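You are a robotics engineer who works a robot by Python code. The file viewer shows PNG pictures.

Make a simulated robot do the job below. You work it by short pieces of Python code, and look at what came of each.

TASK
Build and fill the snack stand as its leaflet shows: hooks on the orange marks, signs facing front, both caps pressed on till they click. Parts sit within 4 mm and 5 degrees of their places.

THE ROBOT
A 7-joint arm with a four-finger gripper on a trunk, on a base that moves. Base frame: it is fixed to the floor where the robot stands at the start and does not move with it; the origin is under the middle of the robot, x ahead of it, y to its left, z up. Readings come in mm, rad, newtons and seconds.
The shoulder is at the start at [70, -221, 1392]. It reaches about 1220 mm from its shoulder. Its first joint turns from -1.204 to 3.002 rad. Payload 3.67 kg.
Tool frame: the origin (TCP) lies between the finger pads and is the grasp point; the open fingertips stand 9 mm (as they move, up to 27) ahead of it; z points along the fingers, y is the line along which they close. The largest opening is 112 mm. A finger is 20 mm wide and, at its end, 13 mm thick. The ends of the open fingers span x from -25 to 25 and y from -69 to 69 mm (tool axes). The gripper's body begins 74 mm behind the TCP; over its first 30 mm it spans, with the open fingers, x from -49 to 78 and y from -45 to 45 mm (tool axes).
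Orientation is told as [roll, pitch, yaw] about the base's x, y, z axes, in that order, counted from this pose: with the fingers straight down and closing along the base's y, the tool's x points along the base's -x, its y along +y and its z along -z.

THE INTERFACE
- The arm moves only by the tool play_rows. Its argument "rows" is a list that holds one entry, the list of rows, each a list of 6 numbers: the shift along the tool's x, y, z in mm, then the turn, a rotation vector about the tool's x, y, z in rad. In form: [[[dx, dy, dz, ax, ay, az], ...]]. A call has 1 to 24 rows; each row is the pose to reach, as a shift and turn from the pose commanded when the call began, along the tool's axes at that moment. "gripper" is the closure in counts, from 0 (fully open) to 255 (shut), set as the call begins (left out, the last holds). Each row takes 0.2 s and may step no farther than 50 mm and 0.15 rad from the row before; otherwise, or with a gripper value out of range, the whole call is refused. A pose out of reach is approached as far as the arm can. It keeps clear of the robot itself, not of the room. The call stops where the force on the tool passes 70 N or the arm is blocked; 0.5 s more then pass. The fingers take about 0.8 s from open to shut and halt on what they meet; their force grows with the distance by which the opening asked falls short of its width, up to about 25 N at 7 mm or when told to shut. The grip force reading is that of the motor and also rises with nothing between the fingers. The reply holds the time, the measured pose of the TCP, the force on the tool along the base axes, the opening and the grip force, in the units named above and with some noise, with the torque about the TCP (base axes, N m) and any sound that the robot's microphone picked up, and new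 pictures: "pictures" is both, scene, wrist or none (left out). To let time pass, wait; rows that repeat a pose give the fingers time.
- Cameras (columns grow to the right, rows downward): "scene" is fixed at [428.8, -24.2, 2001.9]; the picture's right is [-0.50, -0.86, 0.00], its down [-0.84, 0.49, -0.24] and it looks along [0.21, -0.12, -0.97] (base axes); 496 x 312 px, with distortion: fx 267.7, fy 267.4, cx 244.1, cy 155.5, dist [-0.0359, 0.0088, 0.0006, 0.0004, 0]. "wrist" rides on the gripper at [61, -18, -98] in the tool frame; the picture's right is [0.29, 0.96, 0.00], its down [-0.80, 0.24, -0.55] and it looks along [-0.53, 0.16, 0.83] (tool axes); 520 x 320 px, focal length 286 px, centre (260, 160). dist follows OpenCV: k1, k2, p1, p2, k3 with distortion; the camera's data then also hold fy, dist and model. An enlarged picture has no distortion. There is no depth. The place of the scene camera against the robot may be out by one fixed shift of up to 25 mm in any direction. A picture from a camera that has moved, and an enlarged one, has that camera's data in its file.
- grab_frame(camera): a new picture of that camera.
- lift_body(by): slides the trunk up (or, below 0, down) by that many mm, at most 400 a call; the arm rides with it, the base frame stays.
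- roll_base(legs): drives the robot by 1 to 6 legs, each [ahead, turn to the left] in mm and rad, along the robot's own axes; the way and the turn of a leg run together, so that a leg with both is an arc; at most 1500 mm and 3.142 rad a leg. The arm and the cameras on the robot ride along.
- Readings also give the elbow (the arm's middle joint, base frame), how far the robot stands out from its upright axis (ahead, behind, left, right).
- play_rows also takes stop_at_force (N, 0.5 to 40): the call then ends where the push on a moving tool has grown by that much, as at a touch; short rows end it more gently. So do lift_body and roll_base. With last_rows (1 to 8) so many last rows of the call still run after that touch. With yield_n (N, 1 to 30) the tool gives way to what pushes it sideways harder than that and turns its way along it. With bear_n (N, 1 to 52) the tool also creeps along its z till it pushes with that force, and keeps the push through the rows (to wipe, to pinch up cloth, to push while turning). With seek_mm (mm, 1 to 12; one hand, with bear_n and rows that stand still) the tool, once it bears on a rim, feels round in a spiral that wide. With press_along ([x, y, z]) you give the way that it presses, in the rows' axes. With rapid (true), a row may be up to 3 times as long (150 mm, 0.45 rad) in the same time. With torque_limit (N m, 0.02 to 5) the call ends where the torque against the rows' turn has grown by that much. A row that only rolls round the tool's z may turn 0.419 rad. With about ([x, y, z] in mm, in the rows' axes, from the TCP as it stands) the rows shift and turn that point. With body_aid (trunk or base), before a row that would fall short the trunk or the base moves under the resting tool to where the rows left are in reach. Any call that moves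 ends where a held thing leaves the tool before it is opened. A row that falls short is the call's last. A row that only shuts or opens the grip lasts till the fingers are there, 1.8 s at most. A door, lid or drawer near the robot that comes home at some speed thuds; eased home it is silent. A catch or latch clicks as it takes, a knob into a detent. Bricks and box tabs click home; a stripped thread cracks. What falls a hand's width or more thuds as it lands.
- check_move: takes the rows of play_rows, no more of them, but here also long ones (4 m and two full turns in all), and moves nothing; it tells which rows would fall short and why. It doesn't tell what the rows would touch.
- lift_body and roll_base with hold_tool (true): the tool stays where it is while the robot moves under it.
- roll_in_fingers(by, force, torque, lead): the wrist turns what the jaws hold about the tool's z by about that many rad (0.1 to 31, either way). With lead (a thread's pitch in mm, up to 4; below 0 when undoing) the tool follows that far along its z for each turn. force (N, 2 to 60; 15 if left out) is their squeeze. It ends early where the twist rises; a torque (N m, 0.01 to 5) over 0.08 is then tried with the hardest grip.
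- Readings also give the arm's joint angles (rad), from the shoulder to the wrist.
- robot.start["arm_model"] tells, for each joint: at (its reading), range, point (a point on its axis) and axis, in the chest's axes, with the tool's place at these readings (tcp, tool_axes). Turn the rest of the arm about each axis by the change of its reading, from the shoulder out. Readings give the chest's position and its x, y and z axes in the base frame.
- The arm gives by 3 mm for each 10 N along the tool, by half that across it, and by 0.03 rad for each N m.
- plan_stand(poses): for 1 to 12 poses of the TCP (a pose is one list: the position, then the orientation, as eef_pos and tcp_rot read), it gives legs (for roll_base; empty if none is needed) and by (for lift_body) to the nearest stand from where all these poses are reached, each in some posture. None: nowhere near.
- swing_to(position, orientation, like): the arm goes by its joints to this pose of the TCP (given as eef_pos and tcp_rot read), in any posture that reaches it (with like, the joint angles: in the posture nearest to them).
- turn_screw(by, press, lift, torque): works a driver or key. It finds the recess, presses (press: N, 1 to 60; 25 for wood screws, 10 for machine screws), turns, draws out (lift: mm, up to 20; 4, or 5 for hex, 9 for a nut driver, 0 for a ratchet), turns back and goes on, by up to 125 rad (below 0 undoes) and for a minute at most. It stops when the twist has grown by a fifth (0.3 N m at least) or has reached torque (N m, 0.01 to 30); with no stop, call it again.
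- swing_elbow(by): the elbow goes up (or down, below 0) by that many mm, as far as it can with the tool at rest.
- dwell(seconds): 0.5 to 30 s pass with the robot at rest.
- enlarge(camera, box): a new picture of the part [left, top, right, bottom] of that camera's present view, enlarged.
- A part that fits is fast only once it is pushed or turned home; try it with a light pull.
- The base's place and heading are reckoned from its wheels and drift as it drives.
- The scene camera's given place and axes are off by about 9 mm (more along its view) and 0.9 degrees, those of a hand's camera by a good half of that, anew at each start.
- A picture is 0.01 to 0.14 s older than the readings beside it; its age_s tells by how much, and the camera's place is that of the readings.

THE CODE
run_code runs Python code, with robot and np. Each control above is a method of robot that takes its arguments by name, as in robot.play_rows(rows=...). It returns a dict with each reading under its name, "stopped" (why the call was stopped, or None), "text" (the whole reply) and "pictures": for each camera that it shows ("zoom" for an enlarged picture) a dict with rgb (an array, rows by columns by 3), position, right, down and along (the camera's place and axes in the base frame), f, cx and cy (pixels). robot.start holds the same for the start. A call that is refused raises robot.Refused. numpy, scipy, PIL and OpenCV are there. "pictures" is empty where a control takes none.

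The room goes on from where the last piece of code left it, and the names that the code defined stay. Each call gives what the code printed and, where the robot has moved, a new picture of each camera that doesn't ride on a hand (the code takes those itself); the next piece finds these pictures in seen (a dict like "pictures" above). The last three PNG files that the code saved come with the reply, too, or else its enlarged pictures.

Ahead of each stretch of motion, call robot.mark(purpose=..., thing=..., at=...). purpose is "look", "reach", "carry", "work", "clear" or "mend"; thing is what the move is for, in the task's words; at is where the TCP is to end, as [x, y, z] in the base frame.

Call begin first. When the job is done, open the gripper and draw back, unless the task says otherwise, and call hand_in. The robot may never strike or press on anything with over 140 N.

Request:
begin()

```text
The code runs in /workdir/runs/start0.
clock: 0.0
eef_pos: [444.2, -624.4, 1063.8]
tcp_rot: [0.001, 0.0, 0.0]
wrist_force: [0.1, 0.1, 0.8]
wrist_torque: [-0.02, -0.01, -0.02]
gripper_width: 111.9
grasp_force: 0.1
joint angles: [2.449, 0.421, -0.707, 2.103, 0.6, -0.314, -1.365]
elbow: [388.1, -455.1, 1731.0]
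trunk travel left (down, up): [-840.0, 0.0]
robot x, y, heading: [2.6, -4.5, 0.0]
stands out: [502.0, 280.0, 300.0, 704.0]
chest position: [-0.3, -1.8, 1392.1]
chest axes: [[1.0, 0.0, -0.0002], [0.0, 1.0, 0.0006], [0.0002, -0.0006, 1.0]]
at 0 s; pictures: scene
```

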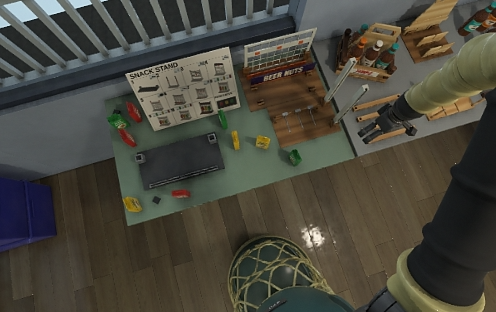

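```python
from PIL import Image
import json
print({k:v for k,v in robot.start.items() if k not in ('pictures','text')})
p=robot.start['pictures']['scene']; print({k:v for k,v in p.items() if k!='rgb'})
def sv(p,name,scale=1):
    im=Image.fromarray(np.asarray(p['rgb']).astype(np.uint8))
    if scale!=1: im=im.resize((int(im.width*scale),int(im.height*scale)),Image.LANCZOS)
    im.save(name); return im
r=robot.enlarge(camera='scene',box=[120,40,250,135]); z=r['pictures']['zoom']; print({k:v for k,v in z.items() if k!='rgb'}, z['rgb'].shape); sv(z,'a.png',2)
r=robot.enlarge(camera='scene',box=[230,20,390,160]); z=r['pictures']['zoom']; sv(z,'b.png',2)
r=robot.enlarge(camera='scene',box=[100,90,260,230]); z=r['pictures']['zoom']; sv(z,'c.png',2)
```

```text
{'stopped': None, 'clock': 0.0, 'eef_pos': [444.2, -624.4, 1063.8], 'tcp_rot': [0.001, 0.0, 0.0], 'wrist_force': [0.1, 0.1, 0.8], 'wrist_torque': [-0.02, -0.01, -0.02], 'gripper_width': 111.9, 'grasp_force': 0.1, 'joint angles': [2.449, 0.421, -0.707, 2.103, 0.6, -0.314, -1.365], 'elbow': [388.1, -455.1, 1731.0], 'trunk travel left (down, up)': [-840.0, 0.0], 'robot x, y, heading': [2.6, -4.5, 0.0], 'stands out': [502.0, 280.0, 300.0, 704.0], 'chest position': [-0.3, -1.8, 1392.1], 'chest axes': [[1.0, 0.0, -0.0002], [0.0, 1.0, 0.0006], [0.0002, -0.0006, 1.0]], 'arm_model': {'at': [2.4494, 0.42045, -0.70616, 2.10347, 0.60092, -0.31468, -1.36537], 'range': [[-1.15192, 2.96706], [-0.40143, 2.56563], [-2.56563, 2.56563], [0.03491, 2.51327], [-2.86234, 2.86234], [-2.00713, 2.00713], [-3.00197, 3.00197]], 'point': [[69.7, -135.3, 0.2], [69.7, -220.6, 0.2], [160.6, -284.2, 109.9], [387.9, -454.3, 340.7], [423.7, -524.8, 204.0], [444.4, -623.9, -106.3], [444.4, -623.9, -161.3]], 'axis': [[0.0, -1.0, 0.0006], [0.77, -0.0004, -0.6381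], [0.5825, -0.4078, 0.7032], [0.6978, 0.6945, -0.1753], [0.0633, -0.3036, -0.9507], [-0.9789, -0.2041, 0.0], [0.0002, -0.0006, -1.0]], 'slides': [False, False, False, False, False, False, False], 'tcp': [444.4, -624.0, -327.8], 'tool_axes': [[-1.0, -0.0001, -0.0002], [-0.0001, 1.0, -0.0006], [0.0002, -0.0006, -1.0]]}}
{'position': array([ 428.8,  -24.2, 2001.9]), 'right': array([-0.5043, -0.8635,  0.    ]), 'down': array([-0.8376,  0.4892, -0.2433]), 'along': array([ 0.2101, -0.1227, -0.97  ]), 'f': 267.7, 'cx': 244.1, 'cy': 155.5, 'fy': 267.4, 'dist': array([-0.0359,  0.0088,  0.0006,  0.0004,  0.    ]), 'model': 'radial', 'age_s': 0.027}
{'position': array([ 428.8,  -24.2, 2001.9]), 'right': array([-0.5043, -0.8635,  0.    ]), 'down': array([-0.8376,  0.4892, -0.2433]), 'along': array([ 0.2101, -0.1227, -0.97  ]), 'f': 860.7, 'cx': 440.8, 'cy': 377.4, 'age_s': 0.027} (312, 496, 3)
at 0 s; pictures: a.png, b.png, c.png
```

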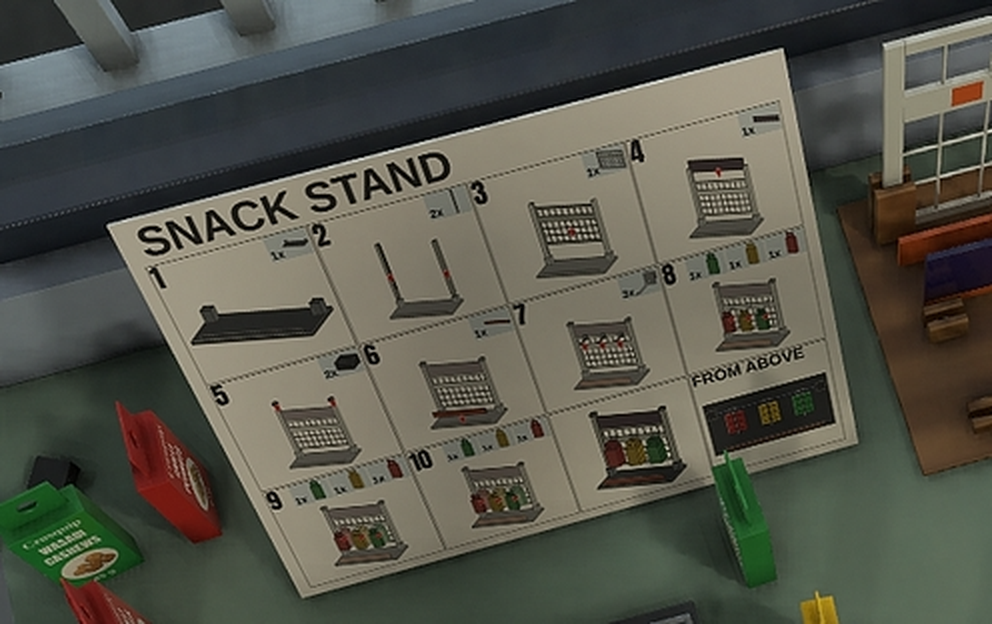

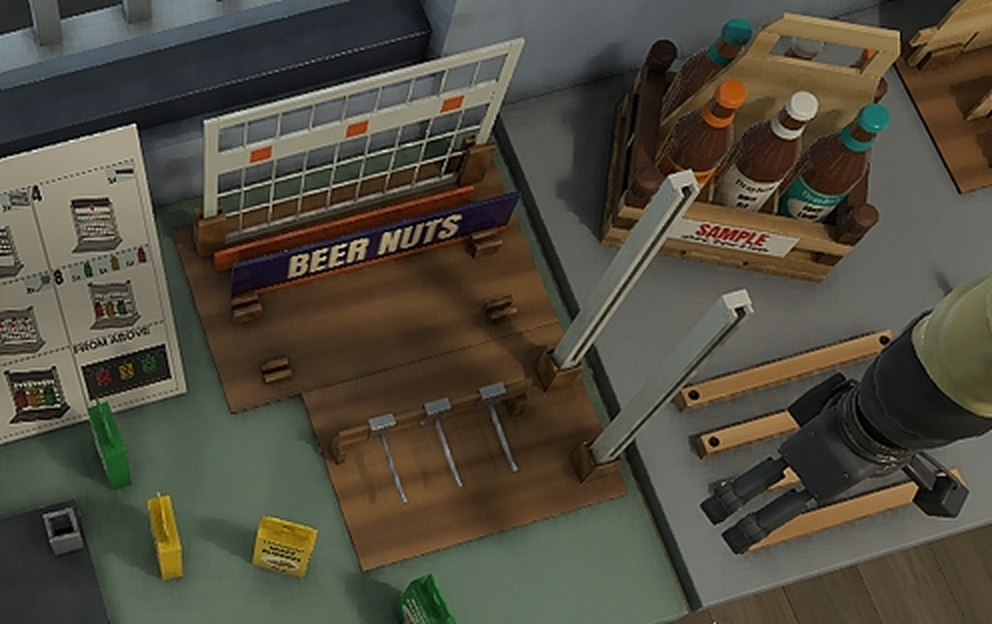

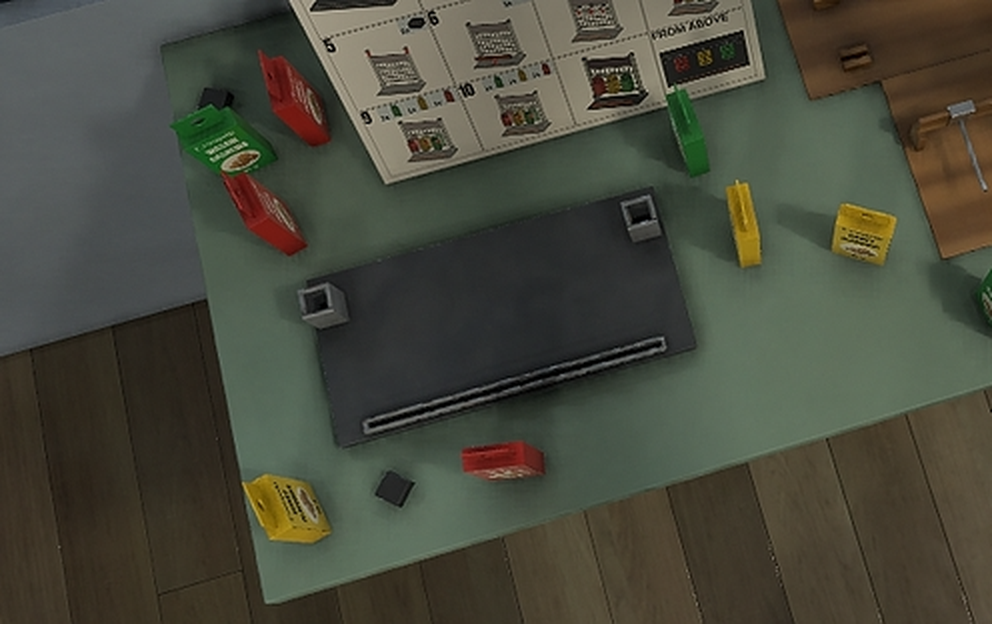

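```python
def zoom(box,name,scale=2,cam='scene'):
    r=robot.enlarge(camera=cam,box=box); z=r['pictures']['zoom']; sv(z,name,scale); return z
zoom([125,55,195,99],'a.png',2.5)
zoom([175,45,245,89],'b.png',2.5)
zoom([135,88,205,132],'c.png',2.5)
```

```text
at 0 s; pictures: a.png, b.png, c.png
```

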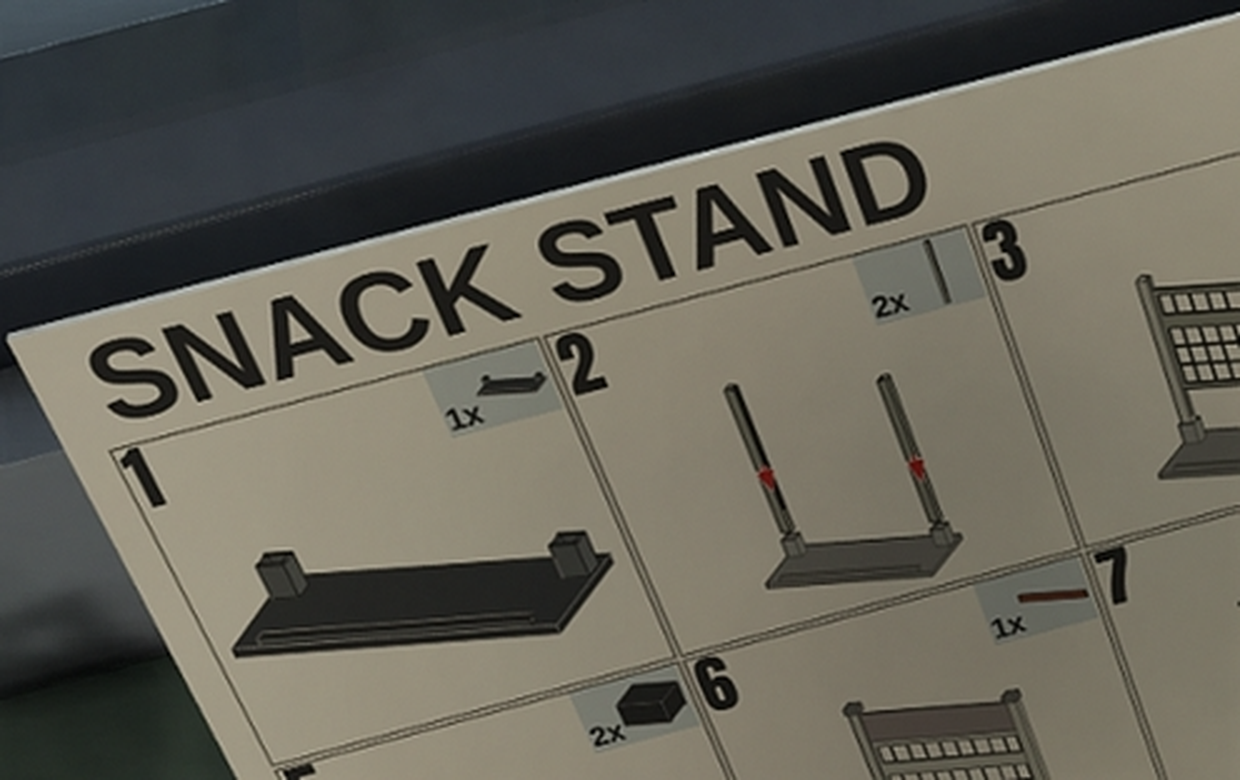

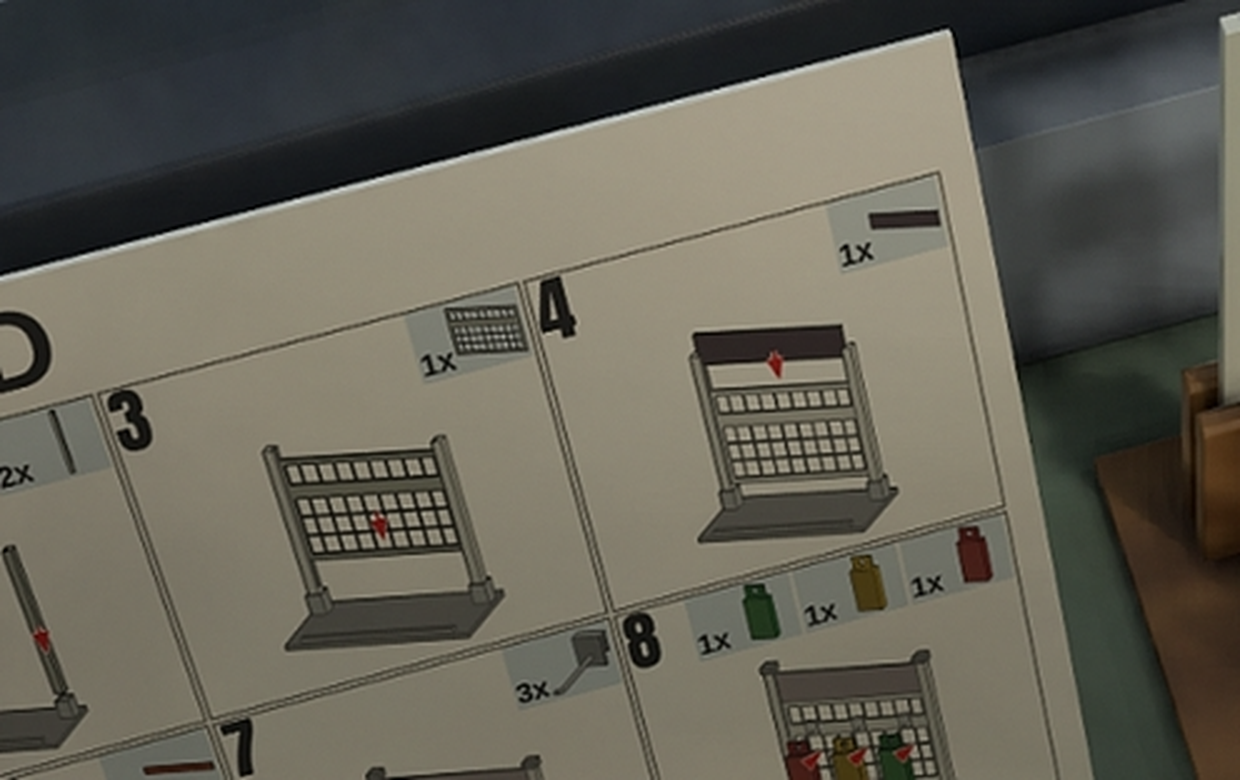

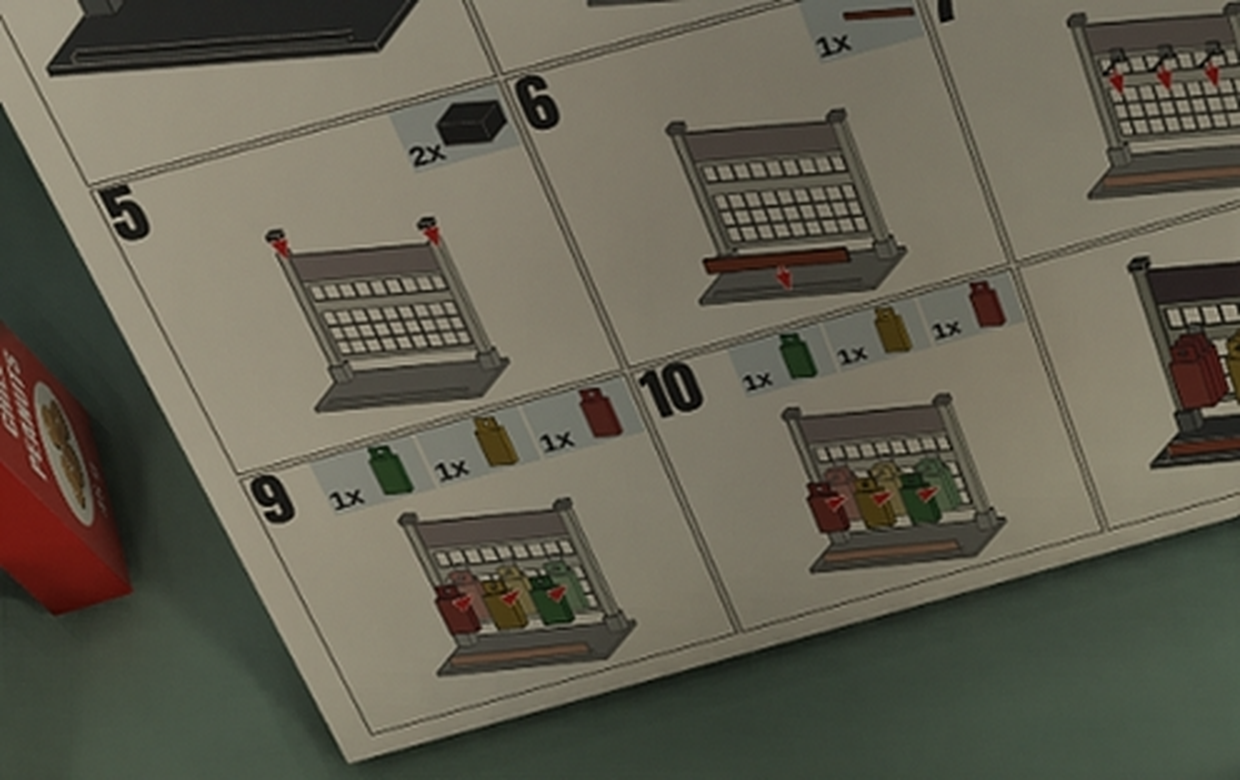

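```python
zoom([180,75,250,119],'a.png',2.5)
zoom([238,25,323,85],'b.png',2.5)
zoom([265,85,345,145],'c.png',2.5)
```

```text
at 0 s; pictures: a.png, b.png, c.png
```

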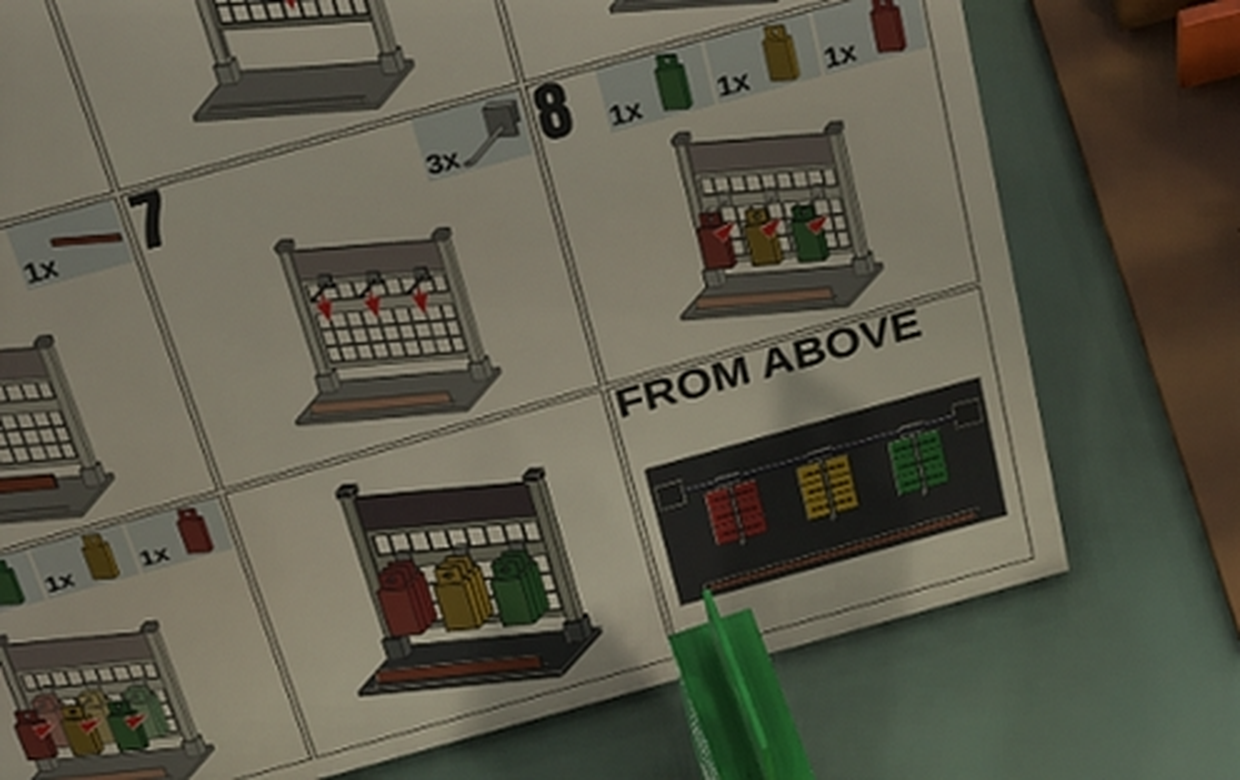

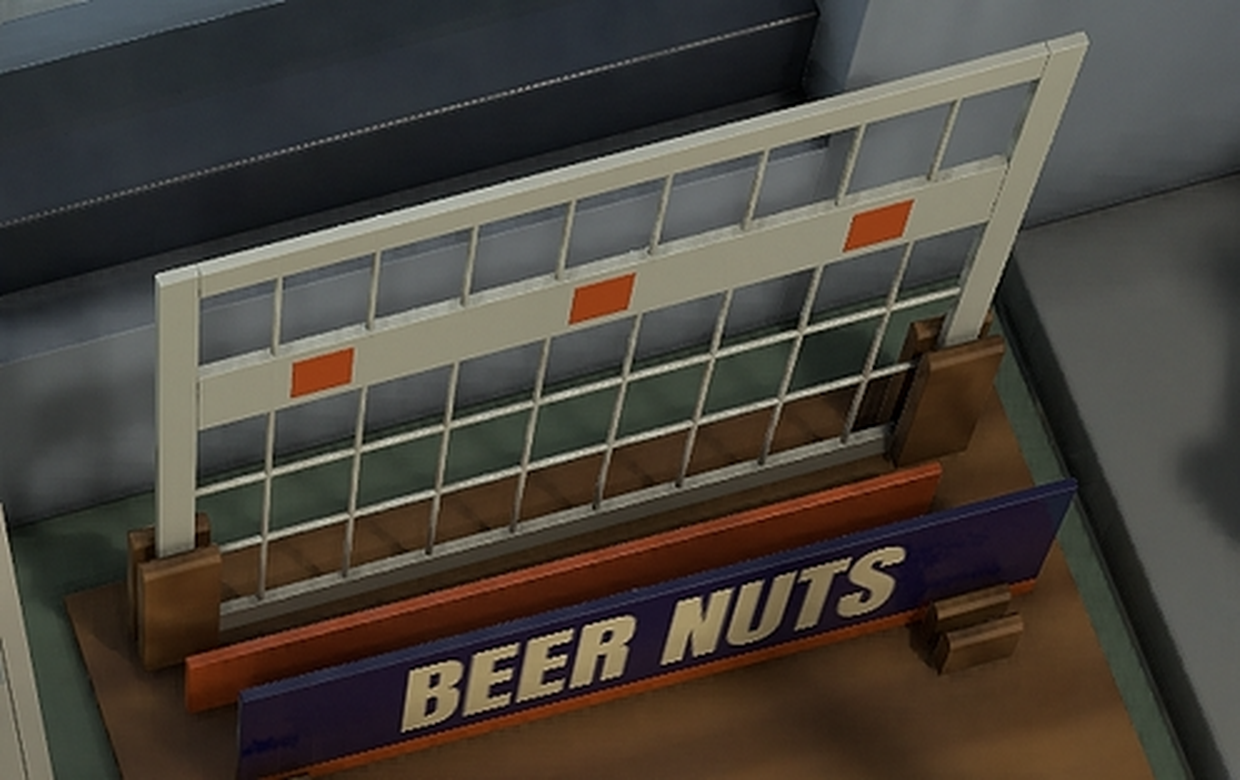

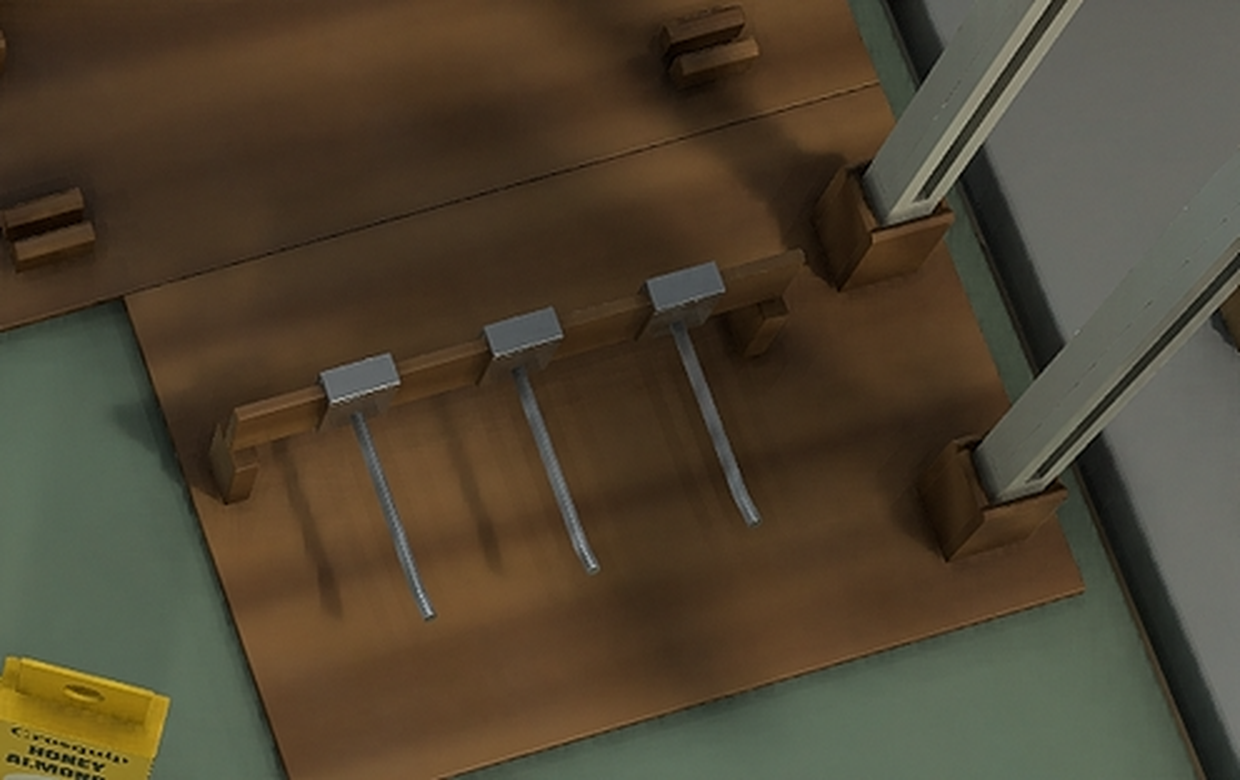

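```python
zoom([238,55,318,110],'a.png',2.5)
zoom([305,50,385,130],'b.png',2.5)
zoom([128,128,232,196],'c.png',2.5)
```

```text
at 0 s; pictures: a.png, b.png, c.png
```

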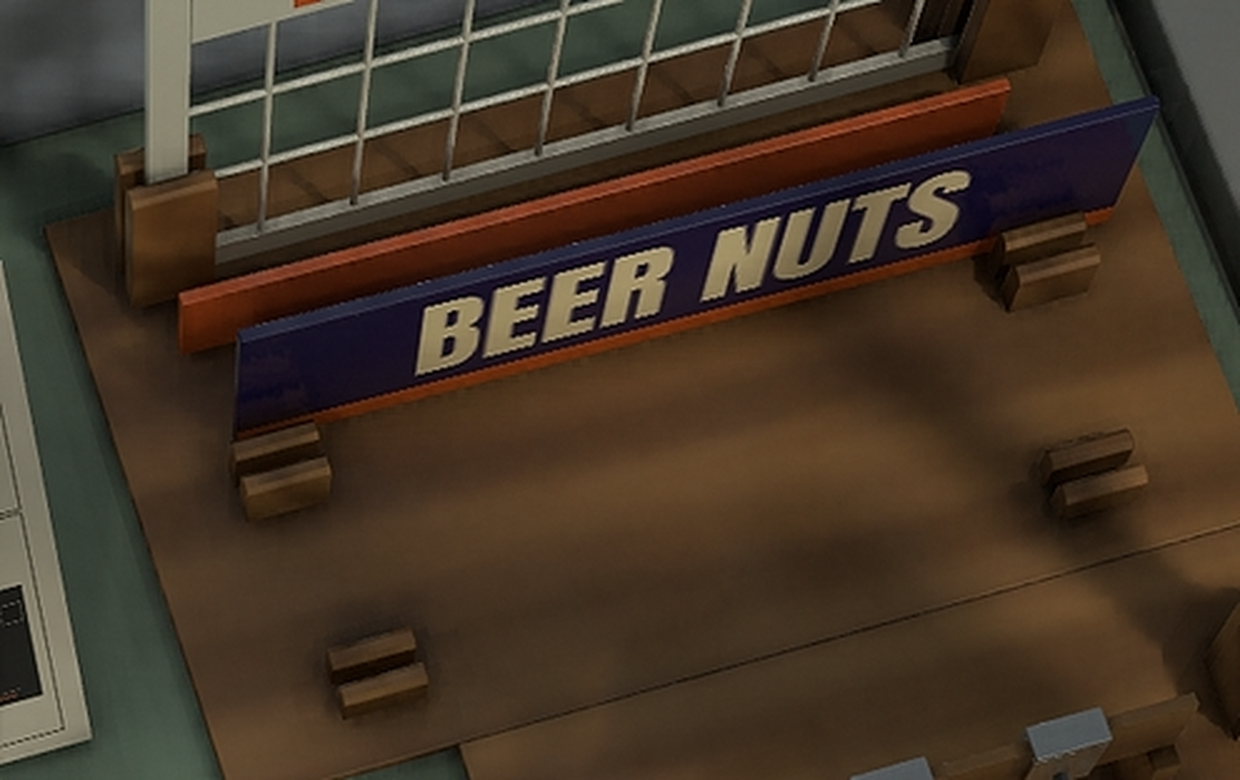

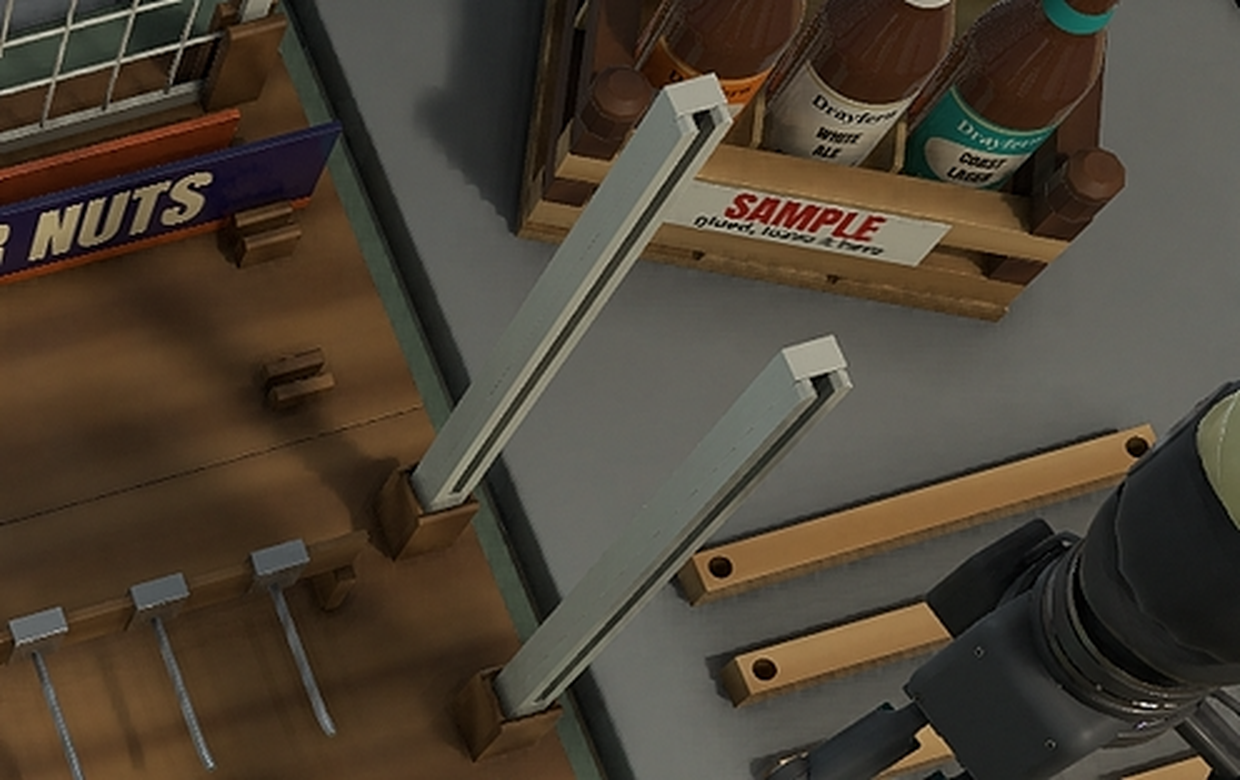

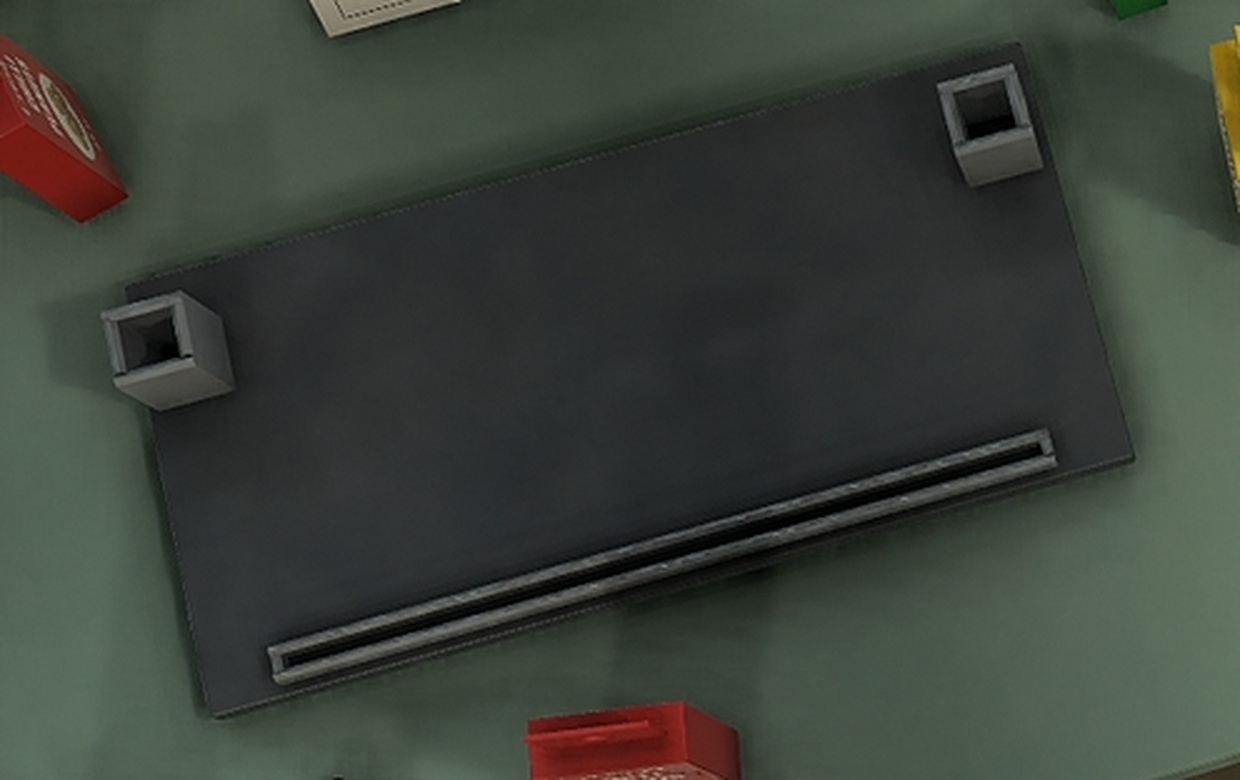

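```python
zoom([100,95,160,155],'a.png',2.5)
zoom([115,178,200,230],'b.png',2.5)
zoom([212,105,312,172],'c.png',2.5)
```

```text
at 0 s; pictures: a.png, b.png, c.png
```

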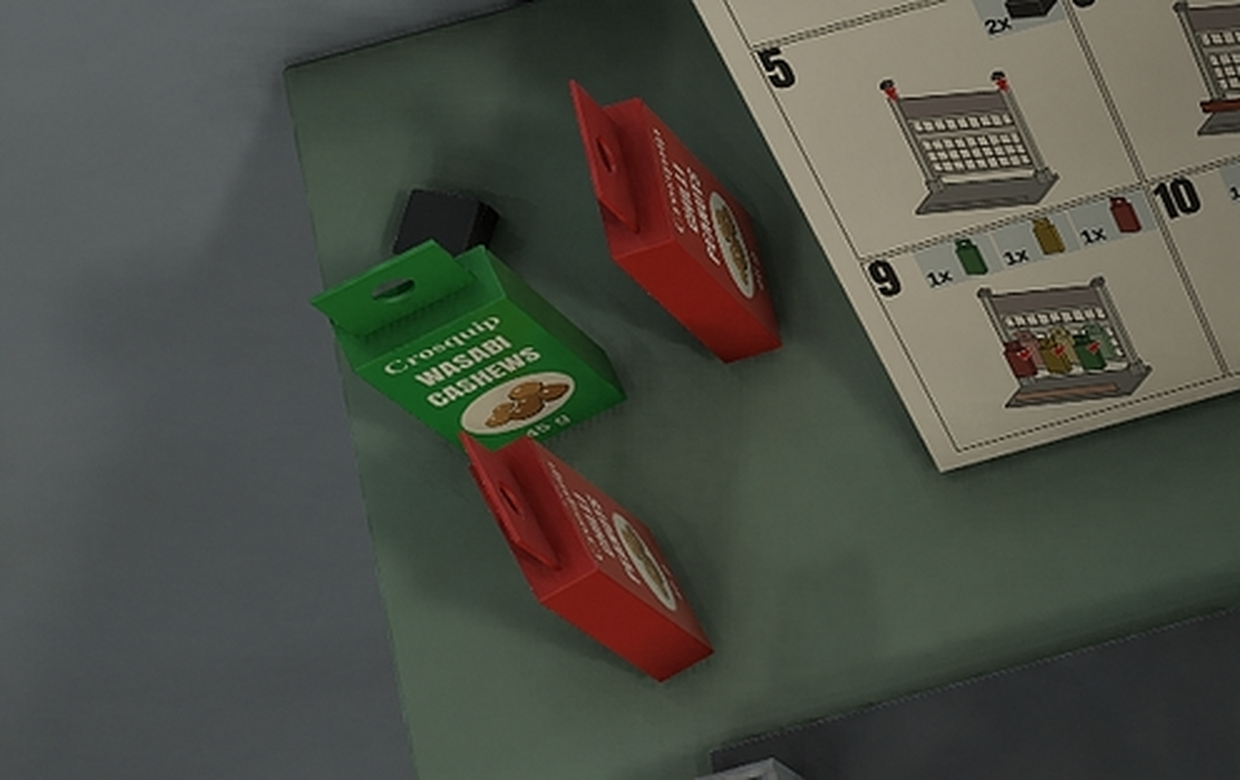

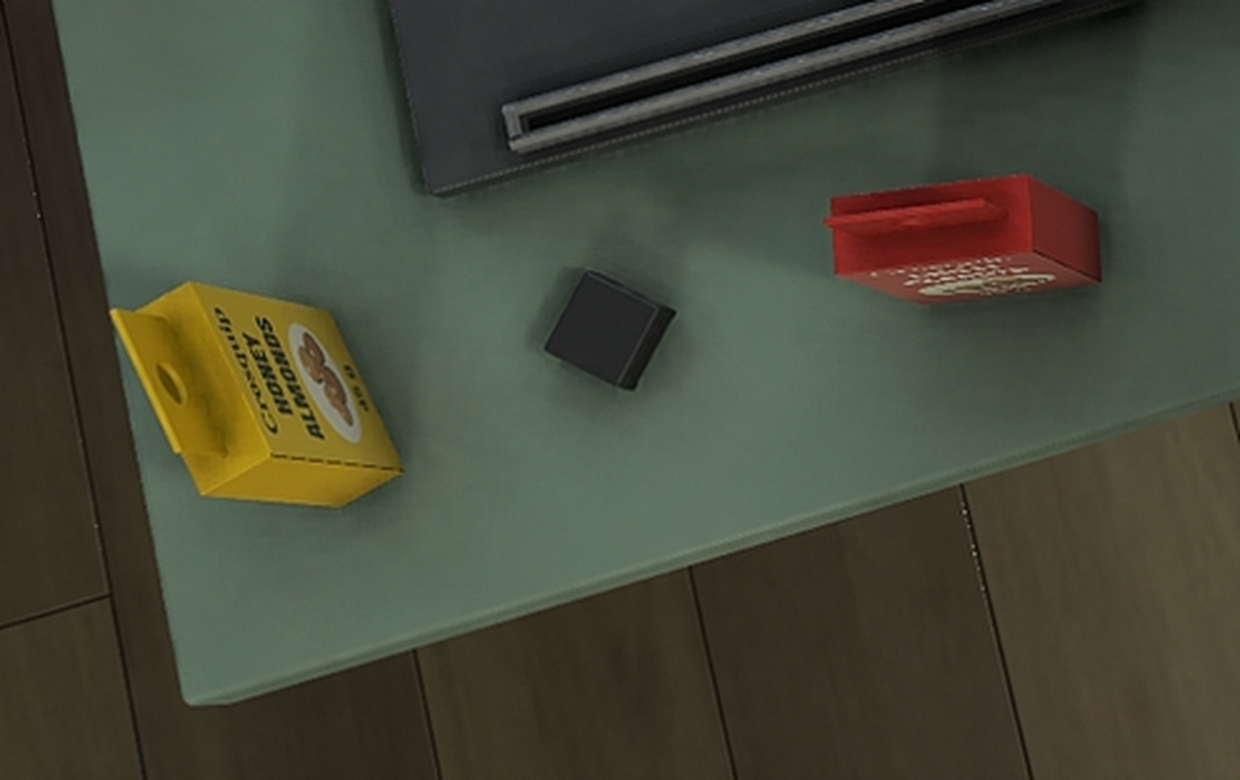

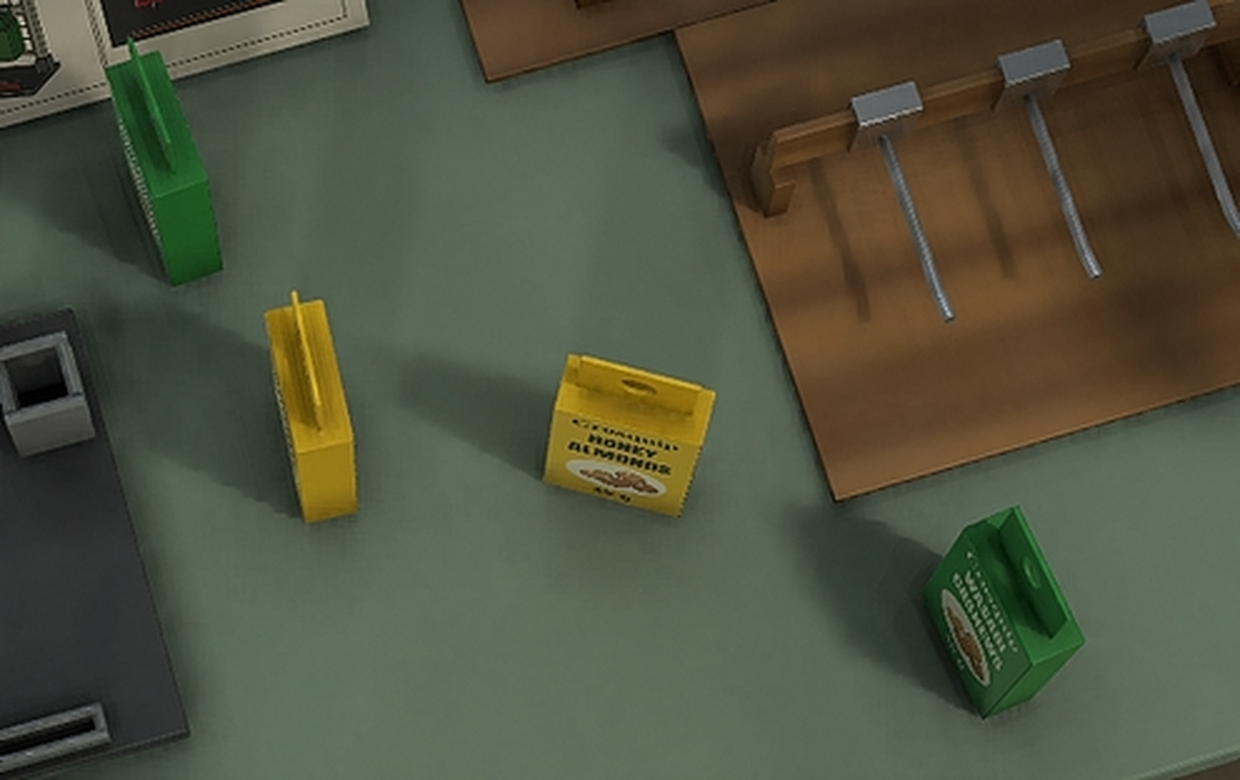

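```python
r=robot.grab_frame(camera='wrist'); w0=r['pictures']['wrist']; sv(w0,'a.png',2); print({k:v for k,v in w0.items() if k!='rgb'})
s0=robot.grab_frame(camera='scene')['pictures']['scene']; sv(s0,'b.png',3)
print(r.keys())
```

```text
{'position': array([ 381.7, -643.7, 1161.8]), 'right': array([-0.2888,  0.9574,  0.0021]), 'down': array([0.7974, 0.2393, 0.554 ]), 'along': array([ 0.5298,  0.1617, -0.8325]), 'f': 285.6, 'cx': 260.0, 'cy': 160.0, 'age_s': 0.035}
dict_keys(['stopped', 'text', 'taken', 'pictures'])
at 0 s; pictures: a.png, b.png
```

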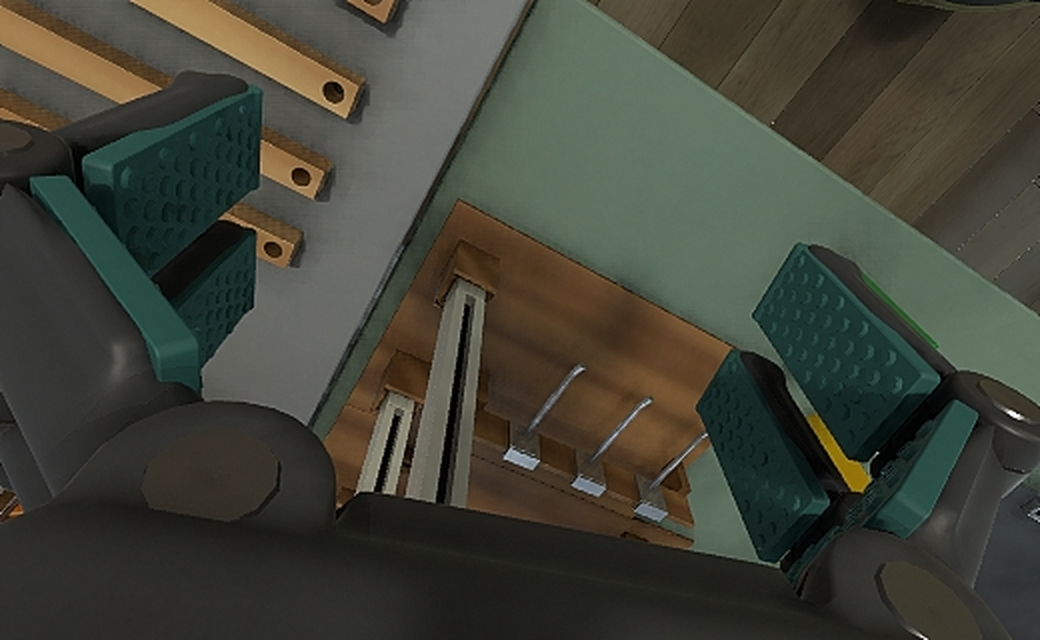

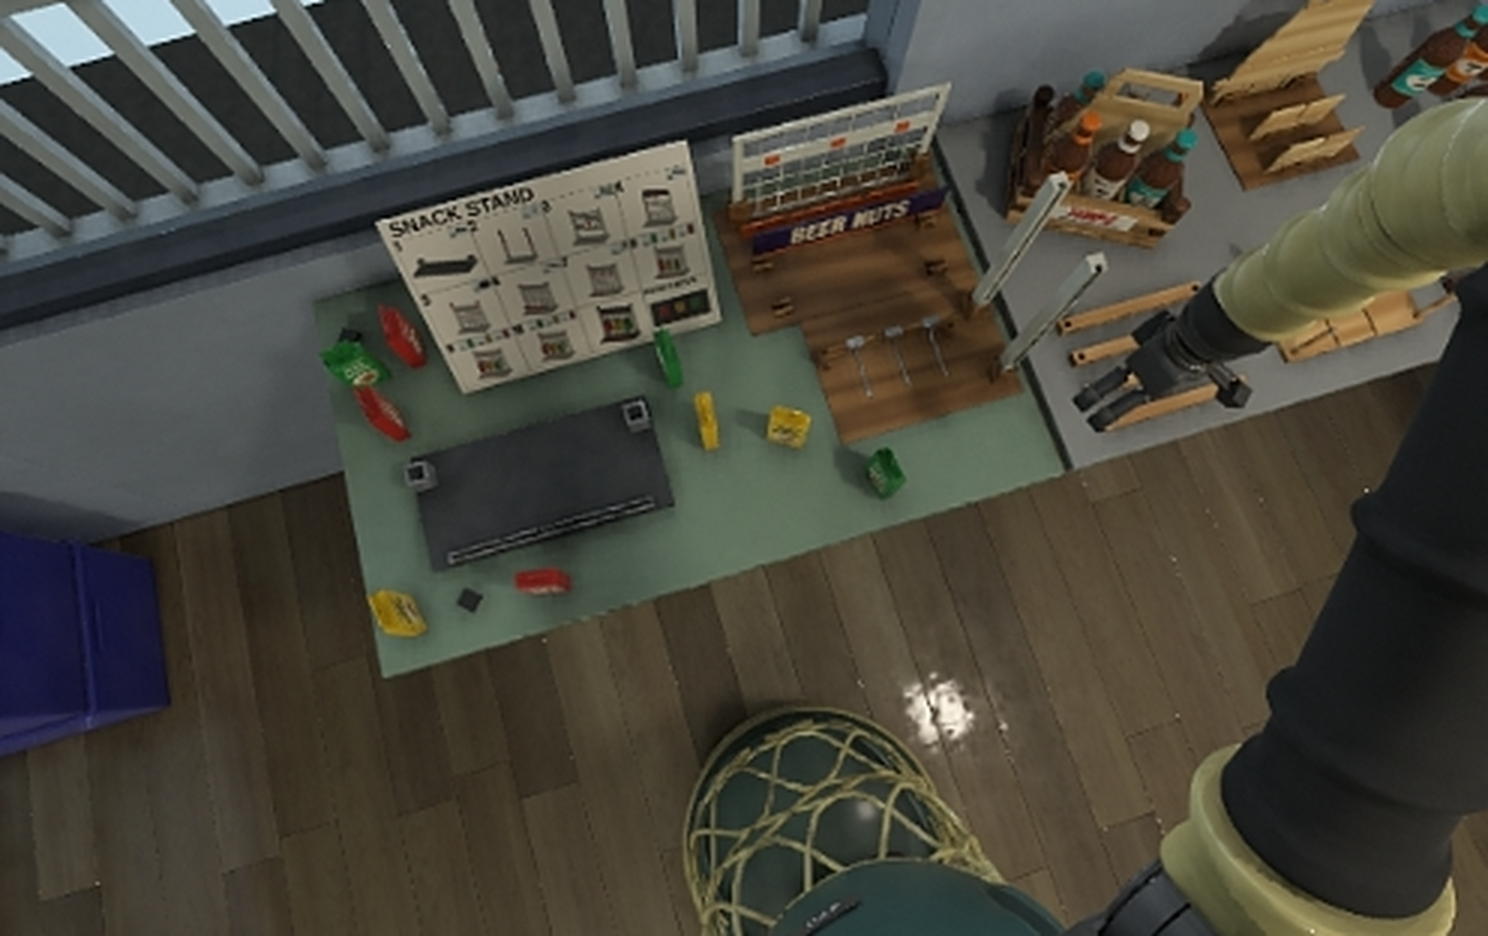

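```python
import cv2
from scipy.spatial.transform import Rotation as Rot
from scipy.optimize import least_squares
np.set_printoptions(precision=2,suppress=True,linewidth=160)
V={}
cur=dict(robot.start)
def RofRPY(rpy):
    R0=np.diag([-1.,1,-1])
    return Rot.from_euler('xyz',rpy).as_matrix()@R0
def RPYofR(R):
    return Rot.from_matrix(R@np.diag([-1.,1,-1])).as_euler('xyz')
def keep(p,name,scale,cam,save=True,fn=None):
    v=dict(p); v['scale']=scale; v['cam']=cam; v['tcp']=np.array(cur['eef_pos'],float); v['R']=RofRPY(cur['tcp_rot']); V[name]=v
    if save: sv(p,(fn or name)+'.png',scale)
    return v
def Z(name,box,cam='scene',scale=2.5,save=True):
    z=robot.enlarge(camera=cam,box=[int(b) for b in box])['pictures']['zoom']; return keep(z,name,scale,cam,save)
def G(name,cam='wrist',scale=2.5,save=True):
    z=robot.grab_frame(camera=cam)['pictures'][cam]; return keep(z,name,scale,cam,save)
def ray(n,u,v):
    p=V[n]; s=p['scale']
    u=(u+0.5)/s-0.5; v=(v+0.5)/s-0.5
    x=(u+0.5-p['cx'])/p['f']; y=(v+0.5-p['cy'])/p.get('fy',p['f'])
    if 'dist' in p:
        x,y=cv2.undistortPoints(np.array([[[x,y]]],float),np.eye(3),np.array(p['dist'],float))[0,0]
    d=p['right']*x+p['down']*y+p['along']
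    return np.array(p['position'],float),d/np.linalg.norm(d)
def onz(n,u,v,z):
    o,d=ray(n,u,v); return o+d*(z-o[2])/d[2]
def tri(obs):
    A=np.zeros((3,3));b=np.zeros(3);rs=[]
    for n,u,v in obs:
        o,d=ray(n,u,v); M=np.eye(3)-np.outer(d,d);A+=M;b+=M@o;rs.append((o,M))
    X=np.linalg.solve(A,b); return X,[round(float(np.linalg.norm(M@(X-o))),1) for o,M in rs]
Z('w0a',[170,80,370,280],'wrist',3)
Z('s_hk',[265,85,345,145]); Z('s_post',[305,50,385,130],save=False); Z('s_base',[128,128,232,196],save=False)
Z('s_sign',[238,55,318,110],save=False); Z('s_grid',[238,25,323,85],save=False)
Z('s_b1',[100,95,160,155],save=False);Z('s_b2',[115,178,200,230],save=False);Z('s_b3',[212,105,312,172],save=False)
G('s0','scene',3,save=False); G('w0','wrist',2,save=False)
print(V['w0a']['f'],V['w0a']['rgb'].shape)
```

```text
456.9 (320, 520, 3)
at 0 s; pictures: w0a.png, s_hk.png
```

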